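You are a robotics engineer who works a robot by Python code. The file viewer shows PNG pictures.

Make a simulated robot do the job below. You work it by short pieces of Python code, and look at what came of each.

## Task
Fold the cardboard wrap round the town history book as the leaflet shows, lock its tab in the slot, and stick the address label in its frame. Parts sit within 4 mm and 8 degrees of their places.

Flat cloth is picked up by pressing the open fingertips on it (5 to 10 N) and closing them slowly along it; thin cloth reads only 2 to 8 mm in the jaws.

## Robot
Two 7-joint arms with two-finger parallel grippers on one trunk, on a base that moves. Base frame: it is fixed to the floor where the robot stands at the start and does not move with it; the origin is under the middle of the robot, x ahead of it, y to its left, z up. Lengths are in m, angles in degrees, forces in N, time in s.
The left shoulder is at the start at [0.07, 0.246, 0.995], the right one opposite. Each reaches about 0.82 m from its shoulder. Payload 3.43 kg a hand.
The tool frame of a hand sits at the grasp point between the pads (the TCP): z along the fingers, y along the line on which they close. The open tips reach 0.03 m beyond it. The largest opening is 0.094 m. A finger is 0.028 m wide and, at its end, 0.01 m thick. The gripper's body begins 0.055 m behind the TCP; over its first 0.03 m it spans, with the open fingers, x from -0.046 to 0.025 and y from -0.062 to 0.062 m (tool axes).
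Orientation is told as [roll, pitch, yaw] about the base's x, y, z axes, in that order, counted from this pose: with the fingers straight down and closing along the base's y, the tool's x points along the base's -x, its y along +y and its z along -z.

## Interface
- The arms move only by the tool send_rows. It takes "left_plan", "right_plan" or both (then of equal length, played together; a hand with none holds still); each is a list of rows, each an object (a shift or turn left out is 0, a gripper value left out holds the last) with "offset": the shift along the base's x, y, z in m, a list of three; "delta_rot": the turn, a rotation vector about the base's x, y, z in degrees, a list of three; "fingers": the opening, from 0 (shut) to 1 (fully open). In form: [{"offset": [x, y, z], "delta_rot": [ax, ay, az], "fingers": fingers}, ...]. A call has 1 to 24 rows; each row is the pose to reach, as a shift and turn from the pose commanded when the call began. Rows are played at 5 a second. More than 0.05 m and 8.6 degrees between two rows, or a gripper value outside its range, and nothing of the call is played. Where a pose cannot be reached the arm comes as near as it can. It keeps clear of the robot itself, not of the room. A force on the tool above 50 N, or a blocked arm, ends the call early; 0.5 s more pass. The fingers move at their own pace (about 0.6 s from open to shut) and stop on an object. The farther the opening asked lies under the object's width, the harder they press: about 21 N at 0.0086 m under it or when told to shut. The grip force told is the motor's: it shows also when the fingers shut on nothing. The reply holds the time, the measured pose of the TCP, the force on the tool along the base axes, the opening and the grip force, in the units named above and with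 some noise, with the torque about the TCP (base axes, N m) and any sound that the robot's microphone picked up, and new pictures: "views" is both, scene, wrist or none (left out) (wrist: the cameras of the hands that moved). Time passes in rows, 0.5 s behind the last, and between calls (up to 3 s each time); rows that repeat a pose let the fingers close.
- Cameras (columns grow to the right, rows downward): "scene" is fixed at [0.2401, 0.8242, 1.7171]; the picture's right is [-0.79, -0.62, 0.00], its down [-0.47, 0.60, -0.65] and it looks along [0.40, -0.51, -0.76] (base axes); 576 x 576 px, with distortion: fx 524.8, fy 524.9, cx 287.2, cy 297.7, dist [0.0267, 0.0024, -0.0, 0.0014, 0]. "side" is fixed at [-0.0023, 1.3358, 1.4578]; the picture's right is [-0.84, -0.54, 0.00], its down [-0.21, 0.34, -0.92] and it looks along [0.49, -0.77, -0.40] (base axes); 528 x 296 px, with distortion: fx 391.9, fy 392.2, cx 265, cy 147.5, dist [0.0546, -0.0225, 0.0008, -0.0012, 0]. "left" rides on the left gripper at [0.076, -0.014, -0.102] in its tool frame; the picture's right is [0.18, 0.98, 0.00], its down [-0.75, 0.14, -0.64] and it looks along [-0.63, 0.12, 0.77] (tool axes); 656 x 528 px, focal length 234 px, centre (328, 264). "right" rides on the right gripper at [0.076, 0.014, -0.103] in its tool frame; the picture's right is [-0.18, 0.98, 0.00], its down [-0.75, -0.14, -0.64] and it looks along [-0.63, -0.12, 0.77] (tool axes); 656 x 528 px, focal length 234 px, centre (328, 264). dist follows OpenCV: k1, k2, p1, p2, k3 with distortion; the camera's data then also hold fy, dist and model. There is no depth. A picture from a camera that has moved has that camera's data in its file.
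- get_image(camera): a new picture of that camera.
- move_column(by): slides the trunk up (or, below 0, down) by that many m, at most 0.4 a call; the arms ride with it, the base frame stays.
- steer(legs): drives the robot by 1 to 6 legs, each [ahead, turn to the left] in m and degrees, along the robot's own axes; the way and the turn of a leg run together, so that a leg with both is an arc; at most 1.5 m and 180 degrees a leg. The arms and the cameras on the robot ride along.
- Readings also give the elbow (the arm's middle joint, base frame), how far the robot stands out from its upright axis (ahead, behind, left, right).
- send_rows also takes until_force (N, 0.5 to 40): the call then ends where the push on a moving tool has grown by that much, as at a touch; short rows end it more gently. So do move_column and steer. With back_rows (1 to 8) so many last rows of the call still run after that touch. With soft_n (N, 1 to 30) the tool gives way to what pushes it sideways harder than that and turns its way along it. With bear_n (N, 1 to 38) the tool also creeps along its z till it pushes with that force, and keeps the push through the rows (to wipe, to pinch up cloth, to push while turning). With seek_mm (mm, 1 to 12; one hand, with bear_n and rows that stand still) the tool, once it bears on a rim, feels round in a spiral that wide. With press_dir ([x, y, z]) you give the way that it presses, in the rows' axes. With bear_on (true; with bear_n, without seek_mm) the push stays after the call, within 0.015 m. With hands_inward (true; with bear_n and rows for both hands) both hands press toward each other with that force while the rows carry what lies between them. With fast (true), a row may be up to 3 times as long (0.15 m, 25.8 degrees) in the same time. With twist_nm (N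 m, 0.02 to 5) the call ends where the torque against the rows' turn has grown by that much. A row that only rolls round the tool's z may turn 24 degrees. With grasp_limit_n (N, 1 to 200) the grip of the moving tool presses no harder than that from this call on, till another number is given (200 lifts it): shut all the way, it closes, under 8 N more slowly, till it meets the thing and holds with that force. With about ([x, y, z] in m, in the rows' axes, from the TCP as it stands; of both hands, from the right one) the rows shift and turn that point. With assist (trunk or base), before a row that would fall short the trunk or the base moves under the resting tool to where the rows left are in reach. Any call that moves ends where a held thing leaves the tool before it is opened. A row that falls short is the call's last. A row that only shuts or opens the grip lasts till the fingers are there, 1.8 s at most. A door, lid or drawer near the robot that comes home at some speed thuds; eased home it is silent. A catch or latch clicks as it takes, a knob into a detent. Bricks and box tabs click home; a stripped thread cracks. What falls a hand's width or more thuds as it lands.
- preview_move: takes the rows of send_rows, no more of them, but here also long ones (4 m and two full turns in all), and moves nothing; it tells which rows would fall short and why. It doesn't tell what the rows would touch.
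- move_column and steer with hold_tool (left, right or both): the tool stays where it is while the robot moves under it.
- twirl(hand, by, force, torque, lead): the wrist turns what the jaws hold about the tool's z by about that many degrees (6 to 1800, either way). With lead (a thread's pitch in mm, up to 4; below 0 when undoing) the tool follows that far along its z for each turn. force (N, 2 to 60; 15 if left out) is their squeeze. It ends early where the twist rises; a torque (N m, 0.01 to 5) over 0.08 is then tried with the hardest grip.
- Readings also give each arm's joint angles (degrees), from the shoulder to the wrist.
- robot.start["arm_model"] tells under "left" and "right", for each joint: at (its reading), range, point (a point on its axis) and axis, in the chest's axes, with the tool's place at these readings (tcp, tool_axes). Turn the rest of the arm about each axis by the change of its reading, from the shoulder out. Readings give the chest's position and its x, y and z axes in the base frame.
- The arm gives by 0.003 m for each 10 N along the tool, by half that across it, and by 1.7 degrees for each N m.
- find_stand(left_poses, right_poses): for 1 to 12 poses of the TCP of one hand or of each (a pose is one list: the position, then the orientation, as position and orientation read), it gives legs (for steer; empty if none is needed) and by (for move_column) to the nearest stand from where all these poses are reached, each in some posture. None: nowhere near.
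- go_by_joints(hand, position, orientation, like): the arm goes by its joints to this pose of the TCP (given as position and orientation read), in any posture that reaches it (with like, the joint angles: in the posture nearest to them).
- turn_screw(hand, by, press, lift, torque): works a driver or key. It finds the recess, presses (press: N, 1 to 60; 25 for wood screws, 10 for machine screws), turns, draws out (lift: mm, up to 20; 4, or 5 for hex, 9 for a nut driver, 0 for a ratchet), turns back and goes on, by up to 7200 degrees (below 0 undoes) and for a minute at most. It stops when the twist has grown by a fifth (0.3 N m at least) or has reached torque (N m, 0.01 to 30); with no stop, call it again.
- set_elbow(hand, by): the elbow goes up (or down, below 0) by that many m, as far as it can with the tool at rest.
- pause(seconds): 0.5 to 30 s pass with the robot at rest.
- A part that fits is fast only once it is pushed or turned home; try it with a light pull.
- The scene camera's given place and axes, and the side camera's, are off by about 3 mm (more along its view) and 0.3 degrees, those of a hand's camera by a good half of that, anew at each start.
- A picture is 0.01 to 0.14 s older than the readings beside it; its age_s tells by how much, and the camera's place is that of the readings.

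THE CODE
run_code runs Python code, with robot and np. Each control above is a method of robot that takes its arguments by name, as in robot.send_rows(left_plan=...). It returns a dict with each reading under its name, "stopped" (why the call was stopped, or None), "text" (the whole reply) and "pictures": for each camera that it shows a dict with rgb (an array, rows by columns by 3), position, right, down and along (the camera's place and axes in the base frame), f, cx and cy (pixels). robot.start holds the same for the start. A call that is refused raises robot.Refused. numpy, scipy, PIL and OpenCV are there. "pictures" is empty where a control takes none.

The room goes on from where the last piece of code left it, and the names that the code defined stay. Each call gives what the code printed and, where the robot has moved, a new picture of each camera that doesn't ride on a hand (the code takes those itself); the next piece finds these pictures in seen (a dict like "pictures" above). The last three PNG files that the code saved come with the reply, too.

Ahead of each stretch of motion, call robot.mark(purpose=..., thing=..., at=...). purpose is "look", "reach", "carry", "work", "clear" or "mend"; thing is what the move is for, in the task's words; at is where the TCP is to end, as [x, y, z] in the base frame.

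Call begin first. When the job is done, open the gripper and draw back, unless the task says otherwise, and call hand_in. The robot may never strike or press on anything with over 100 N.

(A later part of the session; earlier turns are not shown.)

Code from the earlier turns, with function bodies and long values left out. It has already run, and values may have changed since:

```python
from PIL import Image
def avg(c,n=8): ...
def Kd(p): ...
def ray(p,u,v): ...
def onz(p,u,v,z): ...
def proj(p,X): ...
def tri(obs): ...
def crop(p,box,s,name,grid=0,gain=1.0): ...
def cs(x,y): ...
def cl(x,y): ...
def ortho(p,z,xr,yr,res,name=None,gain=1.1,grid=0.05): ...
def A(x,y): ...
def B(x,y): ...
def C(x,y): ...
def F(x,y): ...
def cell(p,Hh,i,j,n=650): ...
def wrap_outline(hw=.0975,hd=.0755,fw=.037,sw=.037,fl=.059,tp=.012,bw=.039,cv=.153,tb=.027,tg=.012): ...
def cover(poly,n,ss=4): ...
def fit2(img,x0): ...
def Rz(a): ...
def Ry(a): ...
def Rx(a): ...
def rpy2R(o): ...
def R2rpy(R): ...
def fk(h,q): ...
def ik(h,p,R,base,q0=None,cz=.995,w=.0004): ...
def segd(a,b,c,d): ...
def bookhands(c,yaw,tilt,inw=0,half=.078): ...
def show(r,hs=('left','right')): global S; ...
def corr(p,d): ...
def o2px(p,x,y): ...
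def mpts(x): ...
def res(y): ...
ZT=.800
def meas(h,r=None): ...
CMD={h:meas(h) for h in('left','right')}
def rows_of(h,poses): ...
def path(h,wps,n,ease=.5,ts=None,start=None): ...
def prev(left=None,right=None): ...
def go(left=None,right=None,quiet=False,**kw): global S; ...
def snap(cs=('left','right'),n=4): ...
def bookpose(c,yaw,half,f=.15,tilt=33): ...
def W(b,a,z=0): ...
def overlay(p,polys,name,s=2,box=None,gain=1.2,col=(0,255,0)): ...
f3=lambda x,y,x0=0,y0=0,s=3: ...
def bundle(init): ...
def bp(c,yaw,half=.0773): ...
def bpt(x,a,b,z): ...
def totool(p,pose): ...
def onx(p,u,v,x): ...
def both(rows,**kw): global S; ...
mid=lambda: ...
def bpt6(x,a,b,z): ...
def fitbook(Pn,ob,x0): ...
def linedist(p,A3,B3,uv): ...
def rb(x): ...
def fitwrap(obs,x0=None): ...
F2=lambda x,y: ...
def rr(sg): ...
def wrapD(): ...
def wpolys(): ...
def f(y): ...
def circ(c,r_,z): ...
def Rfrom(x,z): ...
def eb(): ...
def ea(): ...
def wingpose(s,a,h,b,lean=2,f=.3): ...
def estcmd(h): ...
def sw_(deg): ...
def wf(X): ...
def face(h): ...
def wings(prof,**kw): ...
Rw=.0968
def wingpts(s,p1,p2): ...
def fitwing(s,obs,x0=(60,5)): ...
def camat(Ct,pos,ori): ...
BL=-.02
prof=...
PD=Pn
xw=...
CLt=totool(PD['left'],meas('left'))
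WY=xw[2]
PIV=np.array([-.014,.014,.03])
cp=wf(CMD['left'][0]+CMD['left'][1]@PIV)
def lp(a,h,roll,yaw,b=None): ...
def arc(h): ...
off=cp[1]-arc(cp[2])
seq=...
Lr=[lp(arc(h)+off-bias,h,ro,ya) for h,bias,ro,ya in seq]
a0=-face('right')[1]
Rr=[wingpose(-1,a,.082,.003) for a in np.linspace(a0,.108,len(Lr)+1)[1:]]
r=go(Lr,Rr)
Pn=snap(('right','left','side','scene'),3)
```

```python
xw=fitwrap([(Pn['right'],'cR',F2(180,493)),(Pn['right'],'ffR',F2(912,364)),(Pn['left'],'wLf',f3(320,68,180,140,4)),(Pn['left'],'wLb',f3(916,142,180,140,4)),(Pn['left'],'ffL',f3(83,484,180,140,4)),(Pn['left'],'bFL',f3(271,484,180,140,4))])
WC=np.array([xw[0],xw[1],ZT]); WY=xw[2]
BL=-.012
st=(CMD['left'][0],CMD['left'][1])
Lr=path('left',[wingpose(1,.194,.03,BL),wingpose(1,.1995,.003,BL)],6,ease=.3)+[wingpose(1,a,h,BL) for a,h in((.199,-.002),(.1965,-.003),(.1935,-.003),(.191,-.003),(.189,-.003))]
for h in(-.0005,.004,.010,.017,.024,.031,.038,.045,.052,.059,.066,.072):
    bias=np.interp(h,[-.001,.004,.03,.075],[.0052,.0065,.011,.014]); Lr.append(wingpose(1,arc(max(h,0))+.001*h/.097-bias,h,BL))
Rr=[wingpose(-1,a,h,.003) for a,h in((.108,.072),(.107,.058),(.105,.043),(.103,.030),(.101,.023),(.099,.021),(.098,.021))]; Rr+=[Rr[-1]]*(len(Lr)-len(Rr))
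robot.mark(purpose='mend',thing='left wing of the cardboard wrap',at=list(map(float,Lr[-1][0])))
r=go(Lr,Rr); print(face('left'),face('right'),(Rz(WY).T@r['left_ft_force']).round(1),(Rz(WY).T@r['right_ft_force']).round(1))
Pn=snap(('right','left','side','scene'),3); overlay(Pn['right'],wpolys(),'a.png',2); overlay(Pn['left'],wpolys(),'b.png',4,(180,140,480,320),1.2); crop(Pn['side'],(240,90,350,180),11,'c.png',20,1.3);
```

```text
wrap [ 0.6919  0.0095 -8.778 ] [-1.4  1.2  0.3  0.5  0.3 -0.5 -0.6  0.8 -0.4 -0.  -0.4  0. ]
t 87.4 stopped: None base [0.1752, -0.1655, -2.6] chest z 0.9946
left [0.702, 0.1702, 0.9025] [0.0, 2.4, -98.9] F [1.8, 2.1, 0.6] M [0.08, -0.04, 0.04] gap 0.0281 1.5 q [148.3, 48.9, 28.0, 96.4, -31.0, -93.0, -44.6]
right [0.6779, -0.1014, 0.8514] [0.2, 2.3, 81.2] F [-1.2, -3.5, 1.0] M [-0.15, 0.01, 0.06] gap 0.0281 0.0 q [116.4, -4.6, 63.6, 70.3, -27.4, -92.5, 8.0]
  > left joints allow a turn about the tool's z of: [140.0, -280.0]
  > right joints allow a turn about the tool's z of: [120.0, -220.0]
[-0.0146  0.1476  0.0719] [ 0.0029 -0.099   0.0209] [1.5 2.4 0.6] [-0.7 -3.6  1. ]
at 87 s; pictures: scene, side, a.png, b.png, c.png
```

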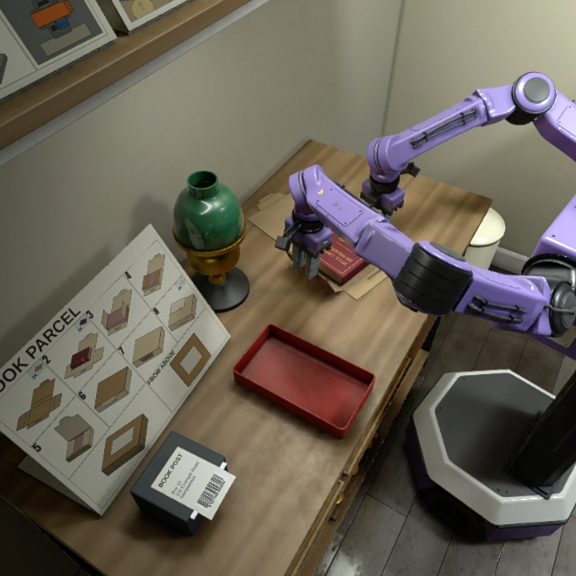

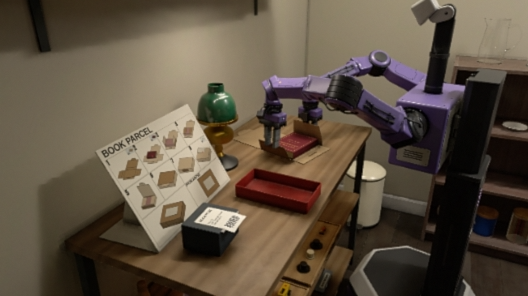

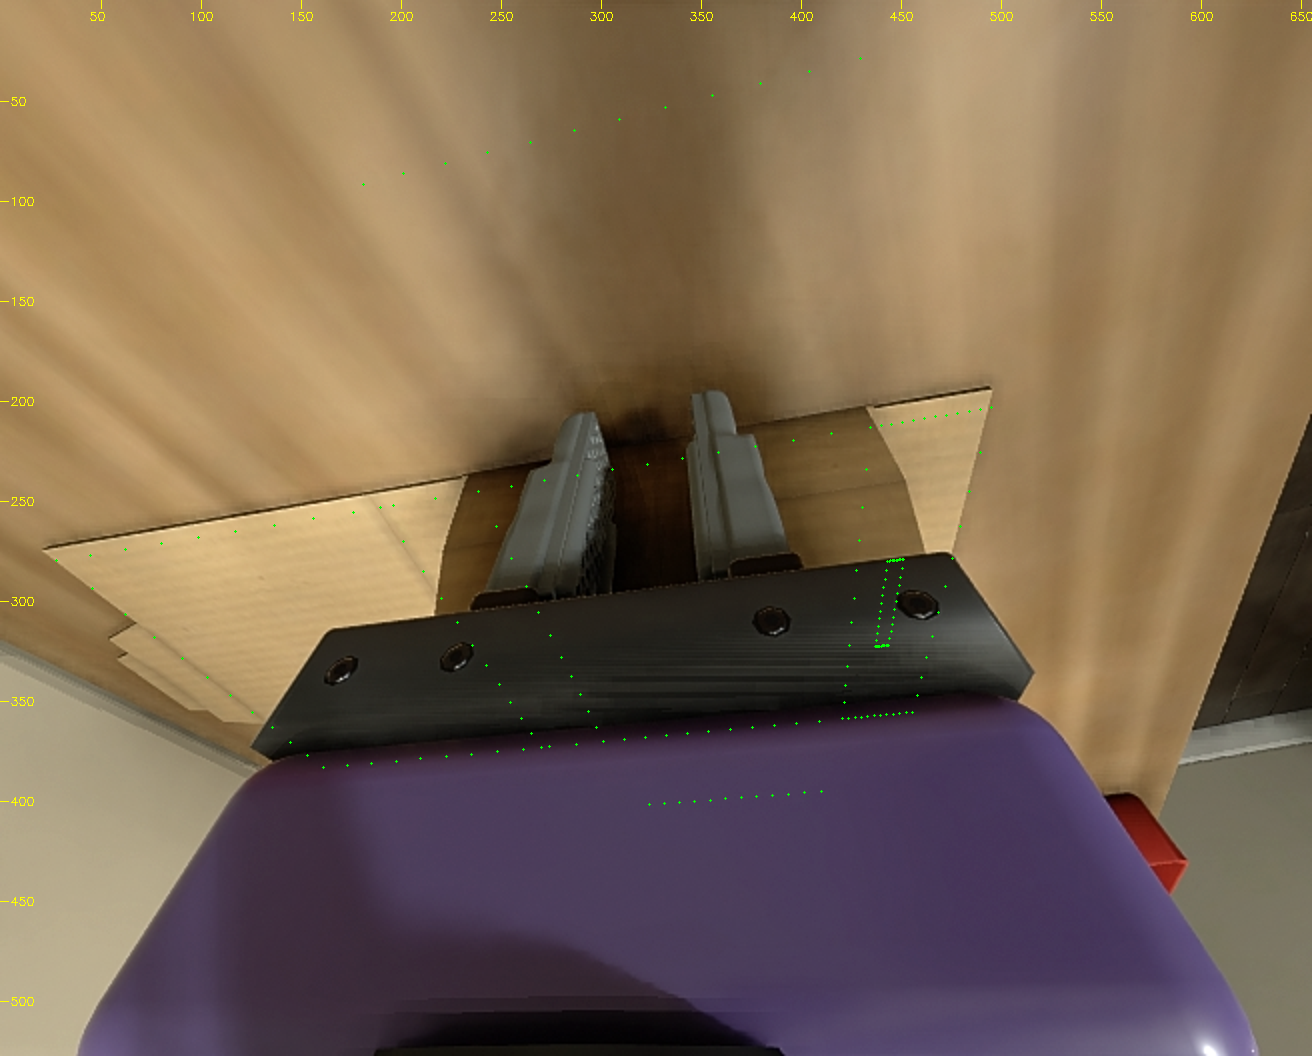

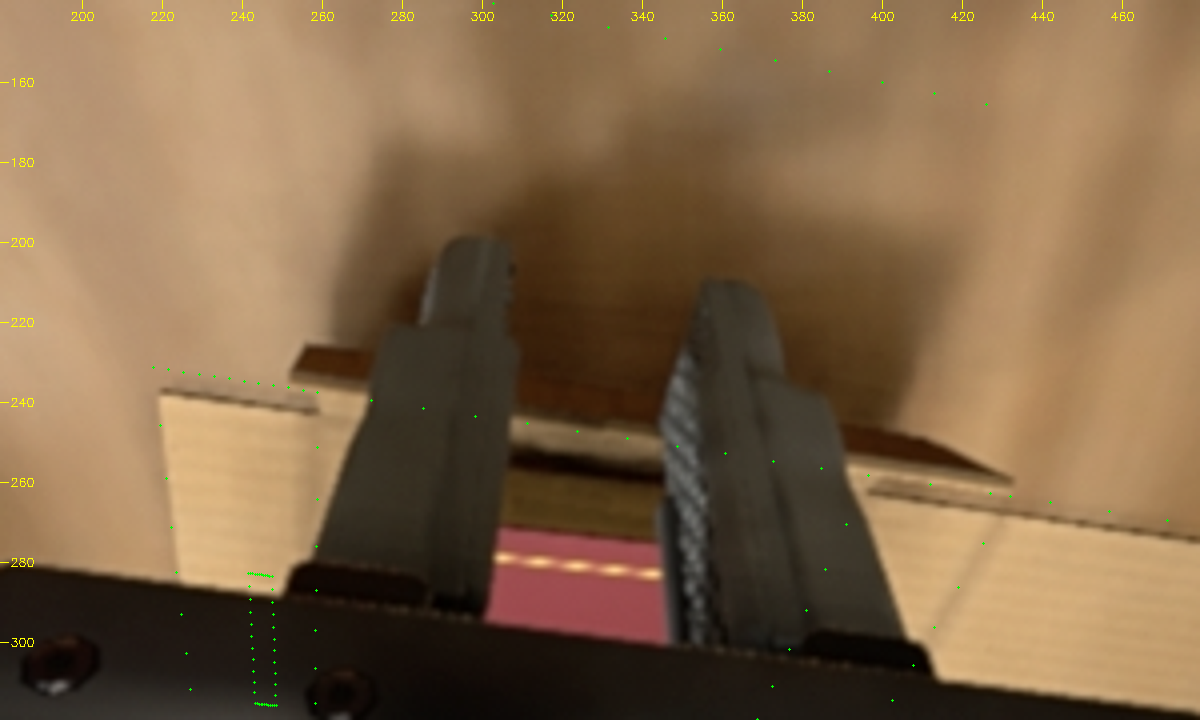

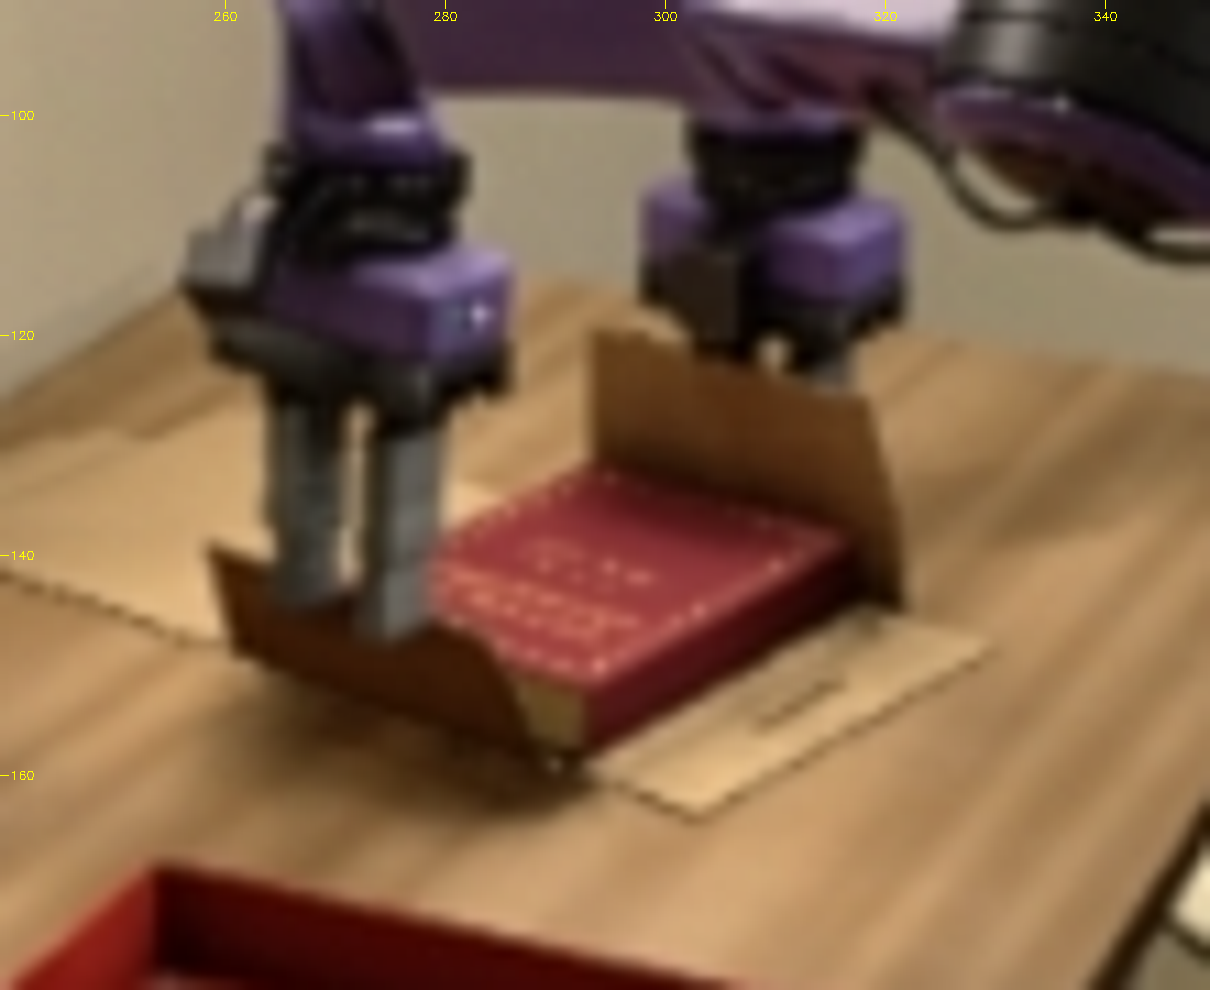

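```python
PE=Pn; L4=lambda x,y:f3(x,y,180,140,4)
xw=fitwrap([(PE['right'],'cR',F2(43,550)),(PE['right'],'ffR',F2(992,389)),(PE['right'],'bFR',F2(866,408)),(PE['right'],'bBR',F2(468,477)),(PE['left'],'ffL',L4(160,394)),(PE['left'],'bFL',L4(318,415)),(PE['left'],'bBL',L4(868,495))])
WC=np.array([xw[0],xw[1],ZT]); WY=xw[2]
fitwing(1,[(PE['left'],'tf',L4(290,375)),(PE['left'],'tb',L4(1014,482)),(PE['left'],'kf',L4(305,346)),(PE['left'],'kb',L4(925,439))],(30,35))
fitwing(-1,[(PE['right'],'kf',F2(904,475)),(PE['right'],'kb',F2(443,548)),(PE['side'],'tf',f3(866,398,240,90,11)),(PE['side'],'tb',f3(594,328,240,90,11))],(95,5))
print(face('left'),face('right'))
```

```text
wrap [ 6.9200e-01  2.7000e-03 -8.5404e+00] [-1.3  0.7 -0.2 -0.5  0.6  0.7 -0.3  0.5 -0.3 -0.5  0.5  0.  -1.6 -0.4]
wing 1 [32.1 32.4] [-0.9 -0.2  0.2  0.2 -0.8 -0.5  0.1  0.1]
wing -1 [98.9  8.8] [ 2.2  1.2 -1.6  0.7  1.4  1.6  1.2  1.2]
[-0.0151  0.1544  0.0719] [ 0.0015 -0.0922  0.0209]
at 87 s; pictures: none, as the robot has not moved
```

```python
cp=wf(CMD['left'][0]+CMD['left'][1]@[-.014,0,.03]); print(cp)
prof=[(.148,.0755),(.141,.079),(.133,.082),(.124,.0845),(.115,.085),(.106,.084),(.098,.082),(.092,.079),(.089,.076),(.089,.074)]
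Lr=[wingpose(1,a,h,b) for (a,h),b in zip(prof,np.linspace(cp[0],-.005,10))]
Rr=[wingpose(-1,a,h,b) for (a,h),b in zip(((.0915,.022),(.092,.027),(.093,.035),(.093,.044),(.093,.053),(.092,.061),(.091,.067),(.090,.072),(.089,.074),(.089,.074)),np.linspace(.002,-.005,10))]
robot.mark(purpose='work',thing='side wings of the cardboard wrap',at=list(map(float,Lr[-1][0])))
r=go(Lr,Rr); print(face('left'),face('right'),(Rz(WY).T@r['left_ft_force']).round(1),(Rz(WY).T@r['right_ft_force']).round(1))
Pn=snap(('right','left','side','scene'),3); overlay(Pn['right'],wpolys(),'a.png',2); overlay(Pn['left'],wpolys(),'b.png',2); crop(Pn['side'],(240,90,350,180),11,'c.png',20,1.3);
```

```text
[-0.0125  0.1538  0.072 ]
t 89.9 stopped: None base [0.1752, -0.1655, -2.5] chest z 0.9952
left [0.6997, 0.1036, 0.9067] [-0.2, 2.4, -98.9] F [0.7, 1.3, 0.6] M [0.01, 0.01, 0.04] gap 0.028 0.1 q [145.9, 41.7, 32.3, 98.7, -28.3, -89.7, -38.7]
right [0.6717, -0.0971, 0.9048] [0.2, 2.1, 81.3] F [0.0, -1.5, -0.1] M [0.01, 0.01, 0.04] gap 0.0281 0.1 q [120.9, -4.7, 66.4, 68.5, -21.5, -99.0, 10.0]
  > left joints allow a turn about the tool's z of: [190.0, -270.0]
  > right joints allow a turn about the tool's z of: [110.0, -230.0]
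[-0.0076  0.0882  0.0761] [-0.0053 -0.0888  0.0743] [0.5 1.4 0.6] [ 0.2 -1.5 -0.1]
at 90 s; pictures: scene, side, a.png, b.png, c.png
```

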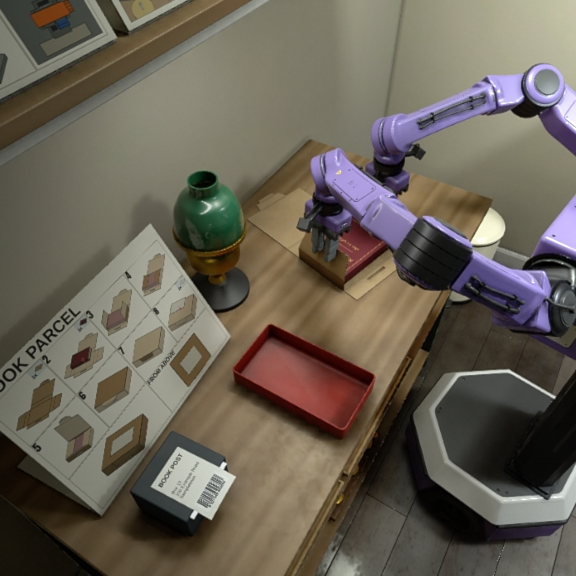

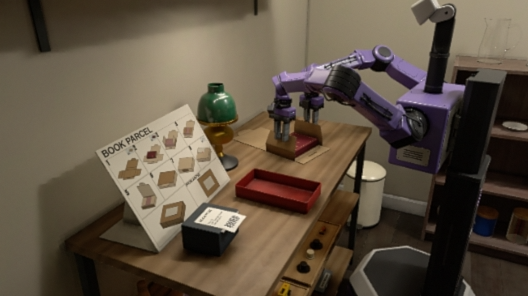

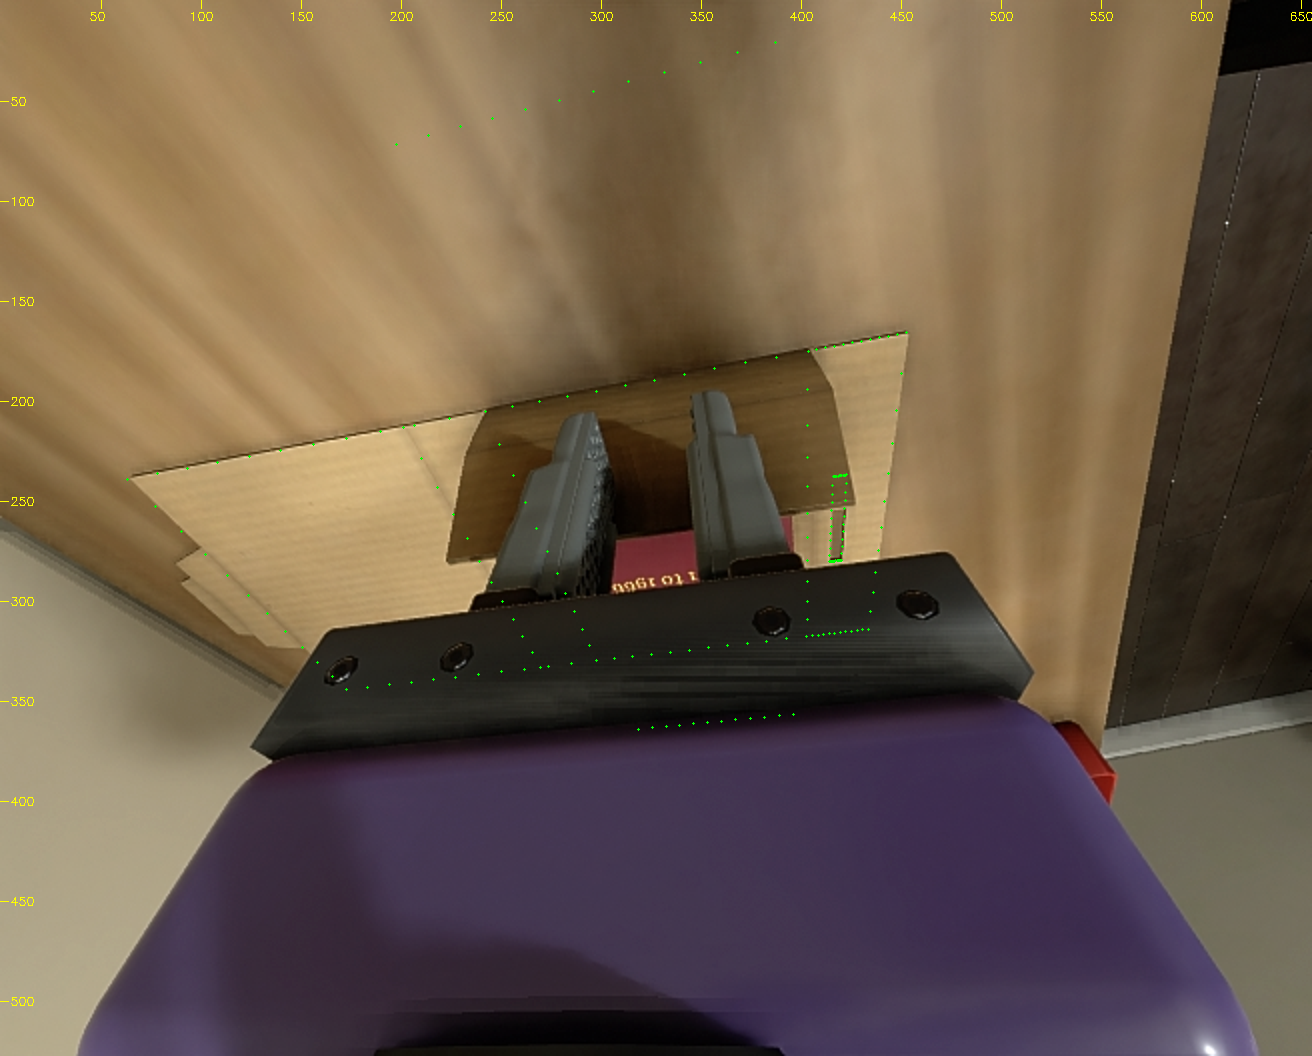

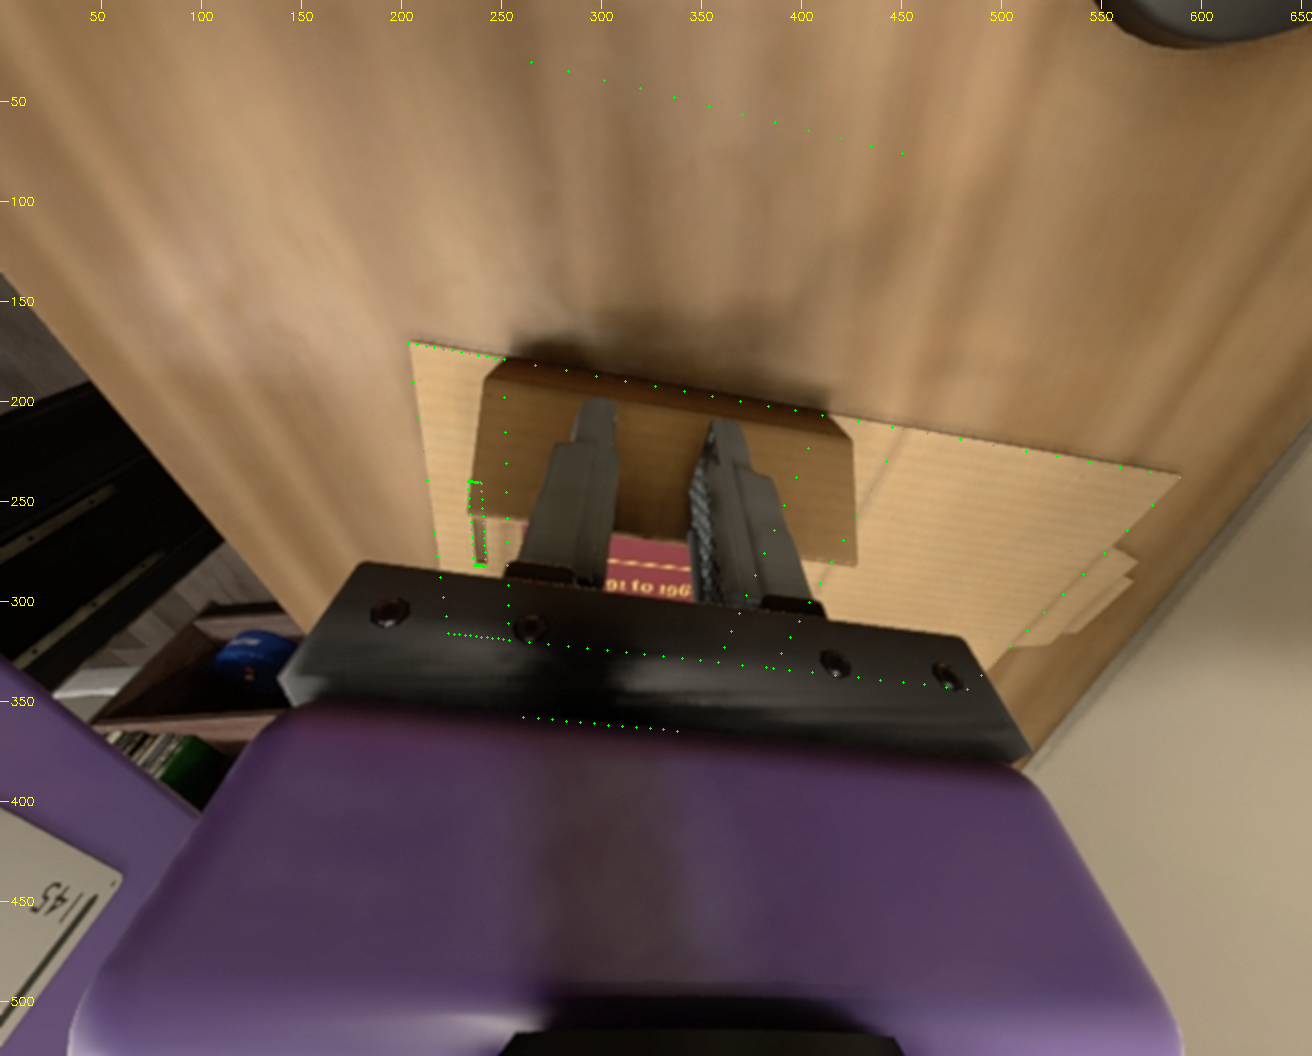

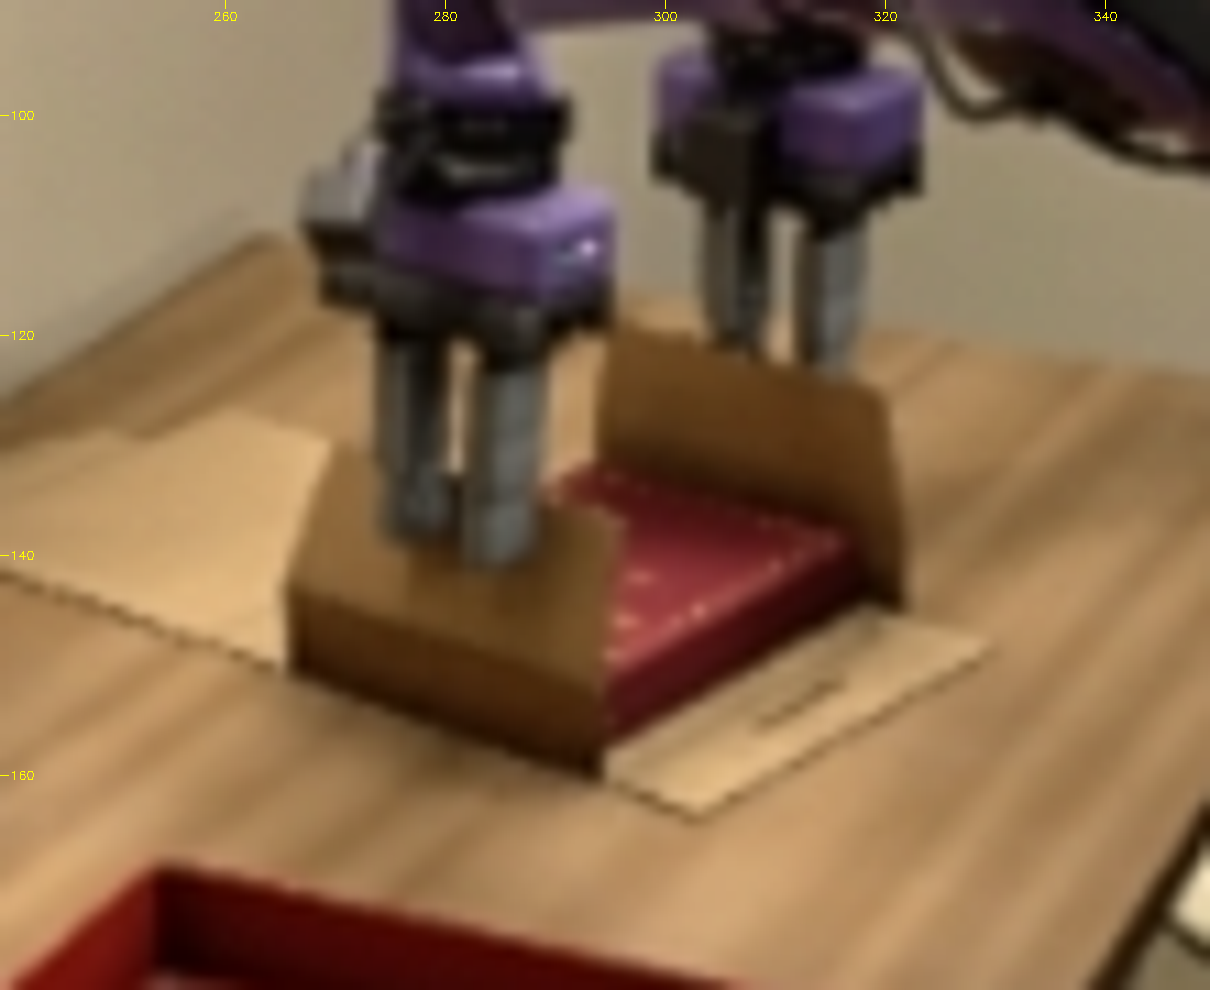

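```python
PF=Pn
fitwing(1,[(PF['left'],'tf',F2(468,515)),(PF['left'],'tb',F2(857,566)),(PF['left'],'kf',F2(485,381)),(PF['left'],'kb',F2(853,442))],(70,35))
fitwing(-1,[(PF['right'],'kf',F2(832,388)),(PF['right'],'kb',F2(466,453)),(PF['right'],'tf',F2(855,503)),(PF['right'],'tb',F2(446,562))],(95,5))
prof=[(.083,.074),(.076,.072),(.070,.069),(.064,.0645),(.059,.059),(.055,.053),(.053,.047),(.052,.042),(.053,.0385),(.054,.037)]
Lr=[wingpose(1,a,h,-.003,lean=2) for a,h in prof]; Rr=[wingpose(-1,a,h,-.003,lean=2) for a,h in prof]
prev(Lr,Rr)
robot.mark(purpose='work',thing='side flaps of the cardboard wrap',at=list(map(float,Lr[-1][0])))
r=go(Lr,Rr); print(face('left'),face('right'),(Rz(WY).T@r['left_ft_force']).round(1),(Rz(WY).T@r['right_ft_force']).round(1))
Pn=snap(('right','left','side','scene'),3); overlay(Pn['right'],wpolys(),'a.png',2); overlay(Pn['left'],wpolys(),'b.png',2); crop(Pn['side'],(240,90,350,180),11,'c.png',20,1.3);
```

```text
wing 1 [83.6 25.2] [-2.6 -0.7 -1.3  0.5 -2.9 -0.7 -0.9  0.2]
wing -1 [94.3  4.4] [-0.2  0.3 -2.2  0.7 -1.1  0.2 -1.7  1. ]
preview: every row is in reach
t 92.4 stopped: None base [0.1752, -0.1655, -2.5] chest z 0.9952
left [0.6971, 0.0687, 0.8695] [0.0, 2.1, -98.9] F [0.6, -0.3, 2.0] M [-0.03, -0.02, 0.01] gap 0.028 0.1 q [141.5, 37.6, 33.2, 101.0, -31.4, -81.9, -36.8]
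right [0.6779, -0.0606, 0.8701] [0.2, 1.7, 81.2] F [1.3, 1.5, 3.0] M [0.07, -0.04, -0.01] gap 0.0282 0.0 q [116.2, -12.4, 64.4, 59.9, -22.7, -96.5, 8.3]
  > left joints allow a turn about the tool's z of: [160.0, -260.0]
  > right joints allow a turn about the tool's z of: [80.0, -220.0]
[-0.0048  0.0532  0.039 ] [-0.0046 -0.0516  0.0397] [ 0.6 -0.2  2. ] [1.1 1.7 3. ]
at 92 s; pictures: scene, side, a.png, b.png, c.png
```

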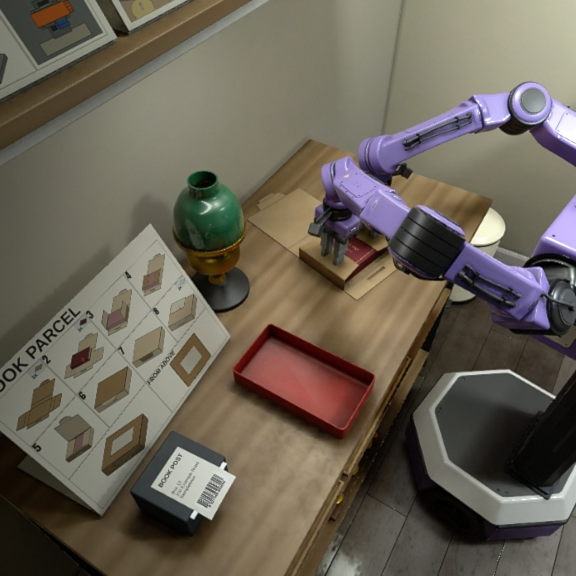

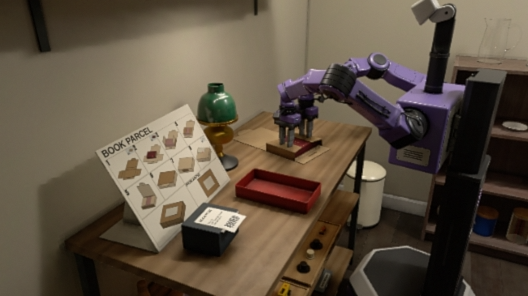

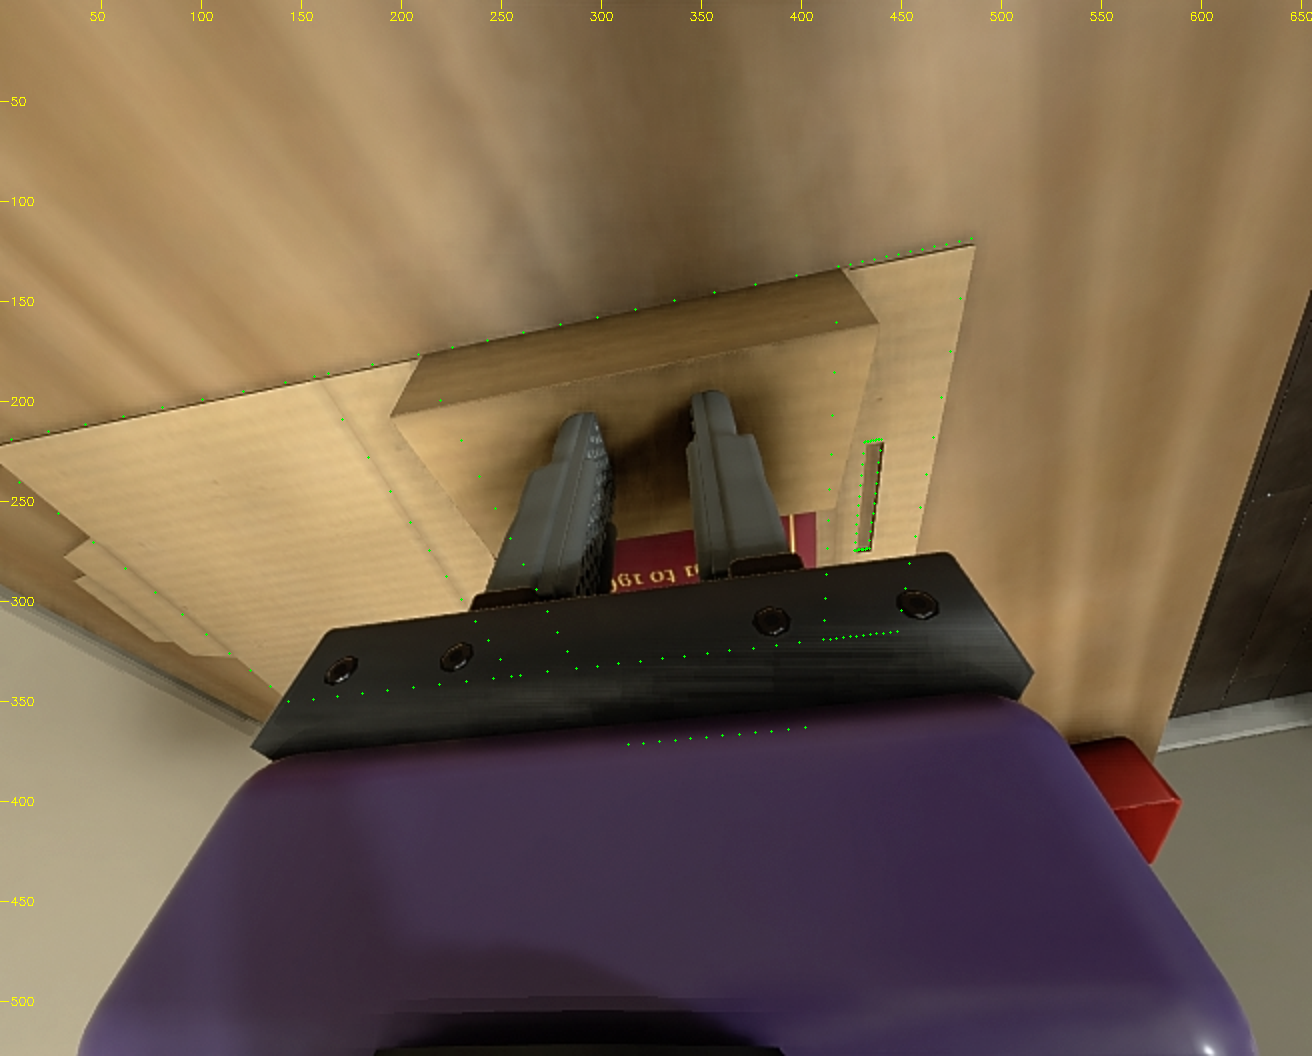

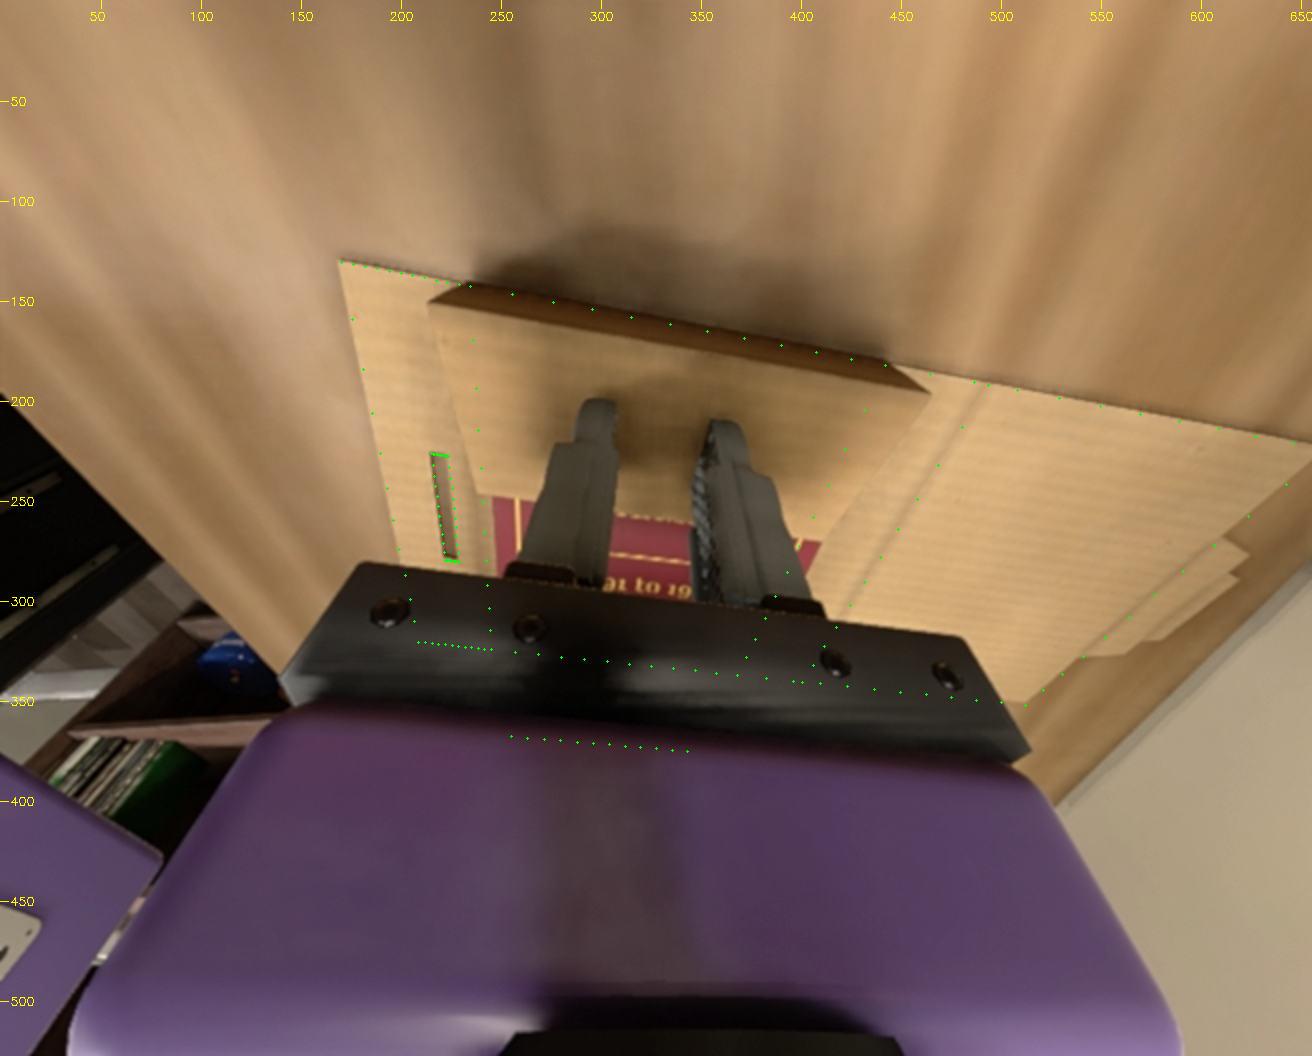

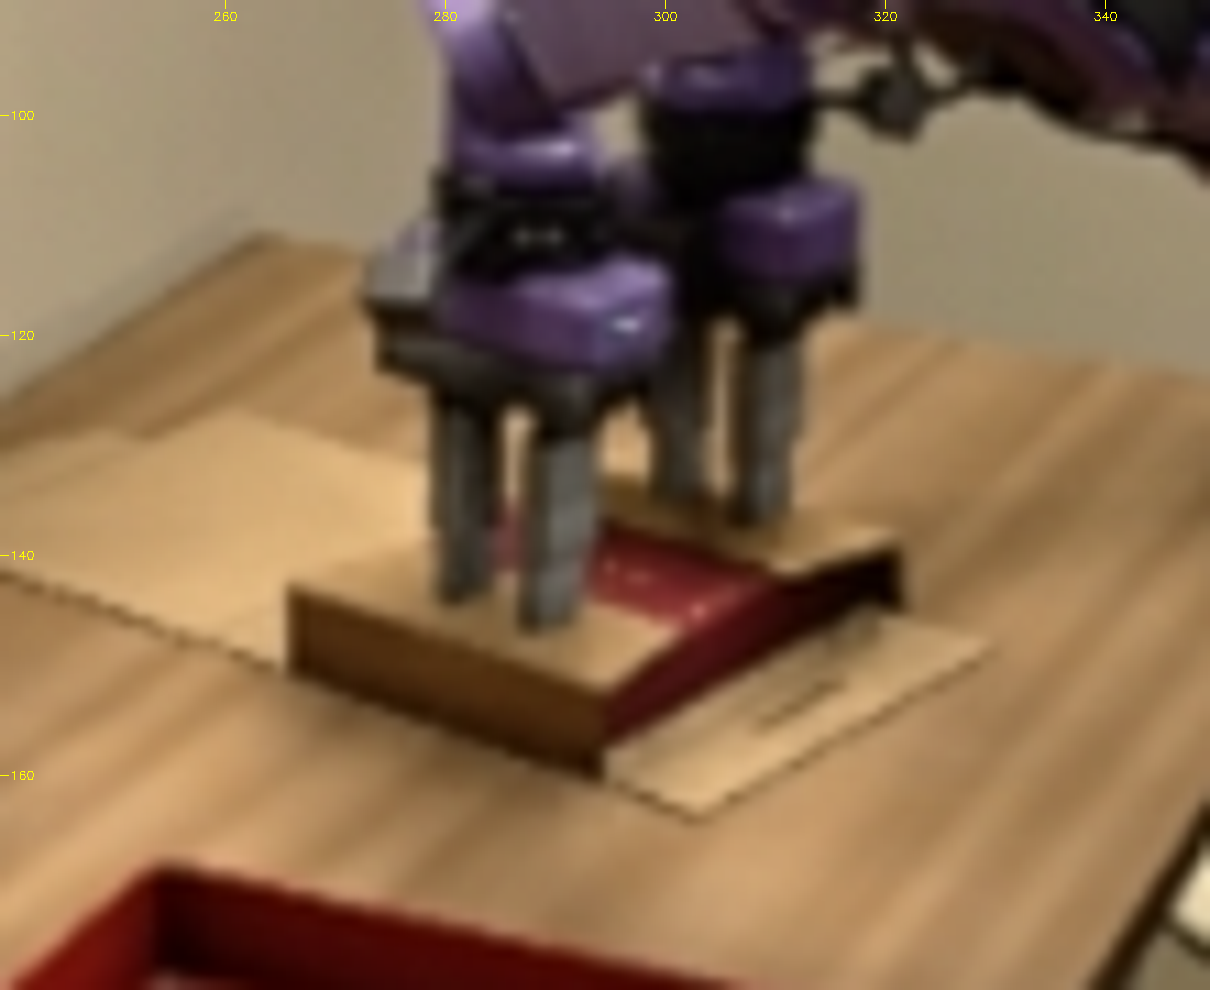

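```python
PG=Pn
fitwing(1,[(PG['left'],'tf',F2(478,492)),(PG['left'],'kf',F2(427,302)),(PG['left'],'kb',F2(932,394))],(85,90))
fitwing(-1,[(PG['right'],'kf',F2(879,323)),(PG['right'],'kb',F2(391,416)),(PG['right'],'tf',F2(836,509))],(95,85))
robot.mark(purpose='work',thing='side flaps of the cardboard wrap',at=list(map(float,wingpose(1,.045,.033,-.003)[0])))
Lr=[wingpose(1,a,h,-.003,lean=l) for a,h,l in((.051,.0355,3),(.048,.034,4),(.0455,.0335,4),(.0455,.0335,4),(.0455,.0335,4))]
Rr=[wingpose(-1,a,h,-.003,lean=l) for a,h,l in((.054,.0355,3),(.054,.034,4),(.054,.0335,4),(.054,.0335,4),(.054,.0335,4))]
prev(Lr,Rr)
```

```text
wing 1 [85.5 94.5] [ 0.5  0.3  0.6 -0.   2.4  1. ]
wing -1 [103.2  72.4] [-1.8  0.1 -2.7  0.9 -1.2  0.7]
preview: every row is in reach
at 92 s; pictures: scene, side
```

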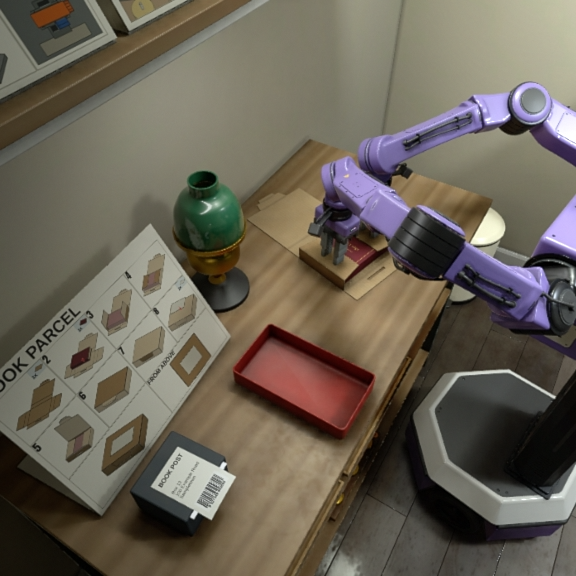

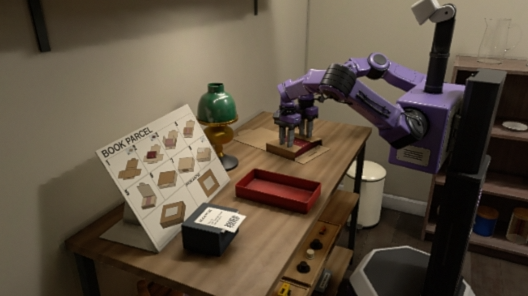

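```python
Lr=[wingpose(1,a,h,-.003,lean=l) for a,h,l in((.052,.0355,2.5),(.049,.034,3),(.046,.0335,3),(.044,.0335,3),(.044,.0335,3))]
Rr=[wingpose(-1,a,h,-.003,lean=l) for a,h,l in((.057,.0365,2.5),(.060,.0355,3),(.063,.0345,3),(.064,.034,3),(.064,.034,3))]
r=go(Lr,Rr); print(face('left'),face('right'),(Rz(WY).T@r['left_ft_force']).round(1),(Rz(WY).T@r['right_ft_force']).round(1))
PH=snap(('right','left','side'),3); crop(PH['right'],(130,100,500,330),3,'a.png',20); 
robot.mark(purpose='clear',thing='right flap of the cardboard wrap',at=list(map(float,wingpose(-1,.08,.072,-.003)[0])))
r=go(right=[wingpose(-1,a,h,-.003) for a,h in((.064,.04),(.066,.05),(.071,.06),(.078,.068),(.084,.072))]); print(face('right'),(Rz(WY).T@r['right_ft_force']).round(1))
Pn=snap(('right','left','side','scene'),3); overlay(Pn['right'],wpolys(),'b.png',2); a=crop(Pn['side'],(250,100,340,170),8,'c.png',20,1.3); b=crop(PH['side'],(250,100,340,170),8,'c.png',20,1.3); Image.fromarray(np.hstack([b,a])).save('c.png')
```

```text
t 93.6 stopped: None base [0.1752, -0.1655, -2.5] chest z 0.9961
left [0.6955, 0.0625, 0.8688] [0.2, 3.6, -98.7] F [2.5, 4.2, 6.9] M [0.08, 0.04, -0.04] gap 0.0276 0.1 q [141.0, 36.2, 34.1, 101.3, -32.3, -82.1, -34.3]
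right [0.6767, -0.07, 0.8674] [-0.2, 2.7, 81.2] F [0.1, 0.9, 9.0] M [0.05, 0.12, 0.01] gap 0.0275 0.0 q [117.1, -11.1, 63.7, 62.4, -23.0, -96.2, 8.5]
  > left joints allow a turn about the tool's z of: [160.0, -250.0]
  > right joints allow a turn about the tool's z of: [80.0, -220.0]
[-0.0054  0.0476  0.038 ] [-0.0042 -0.0616  0.0368] [1.8 4.5 6.9] [-0.   0.9  9. ]
t 95.3 stopped: None base [0.1752, -0.1655, -2.5] chest z 0.9959
right [0.6729, -0.0929, 0.9035] [-0.3, 2.1, 81.2] F [-0.6, 0.0, 0.2] M [-0.01, 0.03, 0.0] gap 0.028 0.0 q [120.7, -5.6, 66.2, 67.4, -21.7, -98.8, 9.8]
  > right joints allow a turn about the tool's z of: [100.0, -230.0]
[-0.0045 -0.0845  0.073 ] [-0.6 -0.1  0.2]
at 95 s; pictures: scene, side, a.png, b.png, c.png
```

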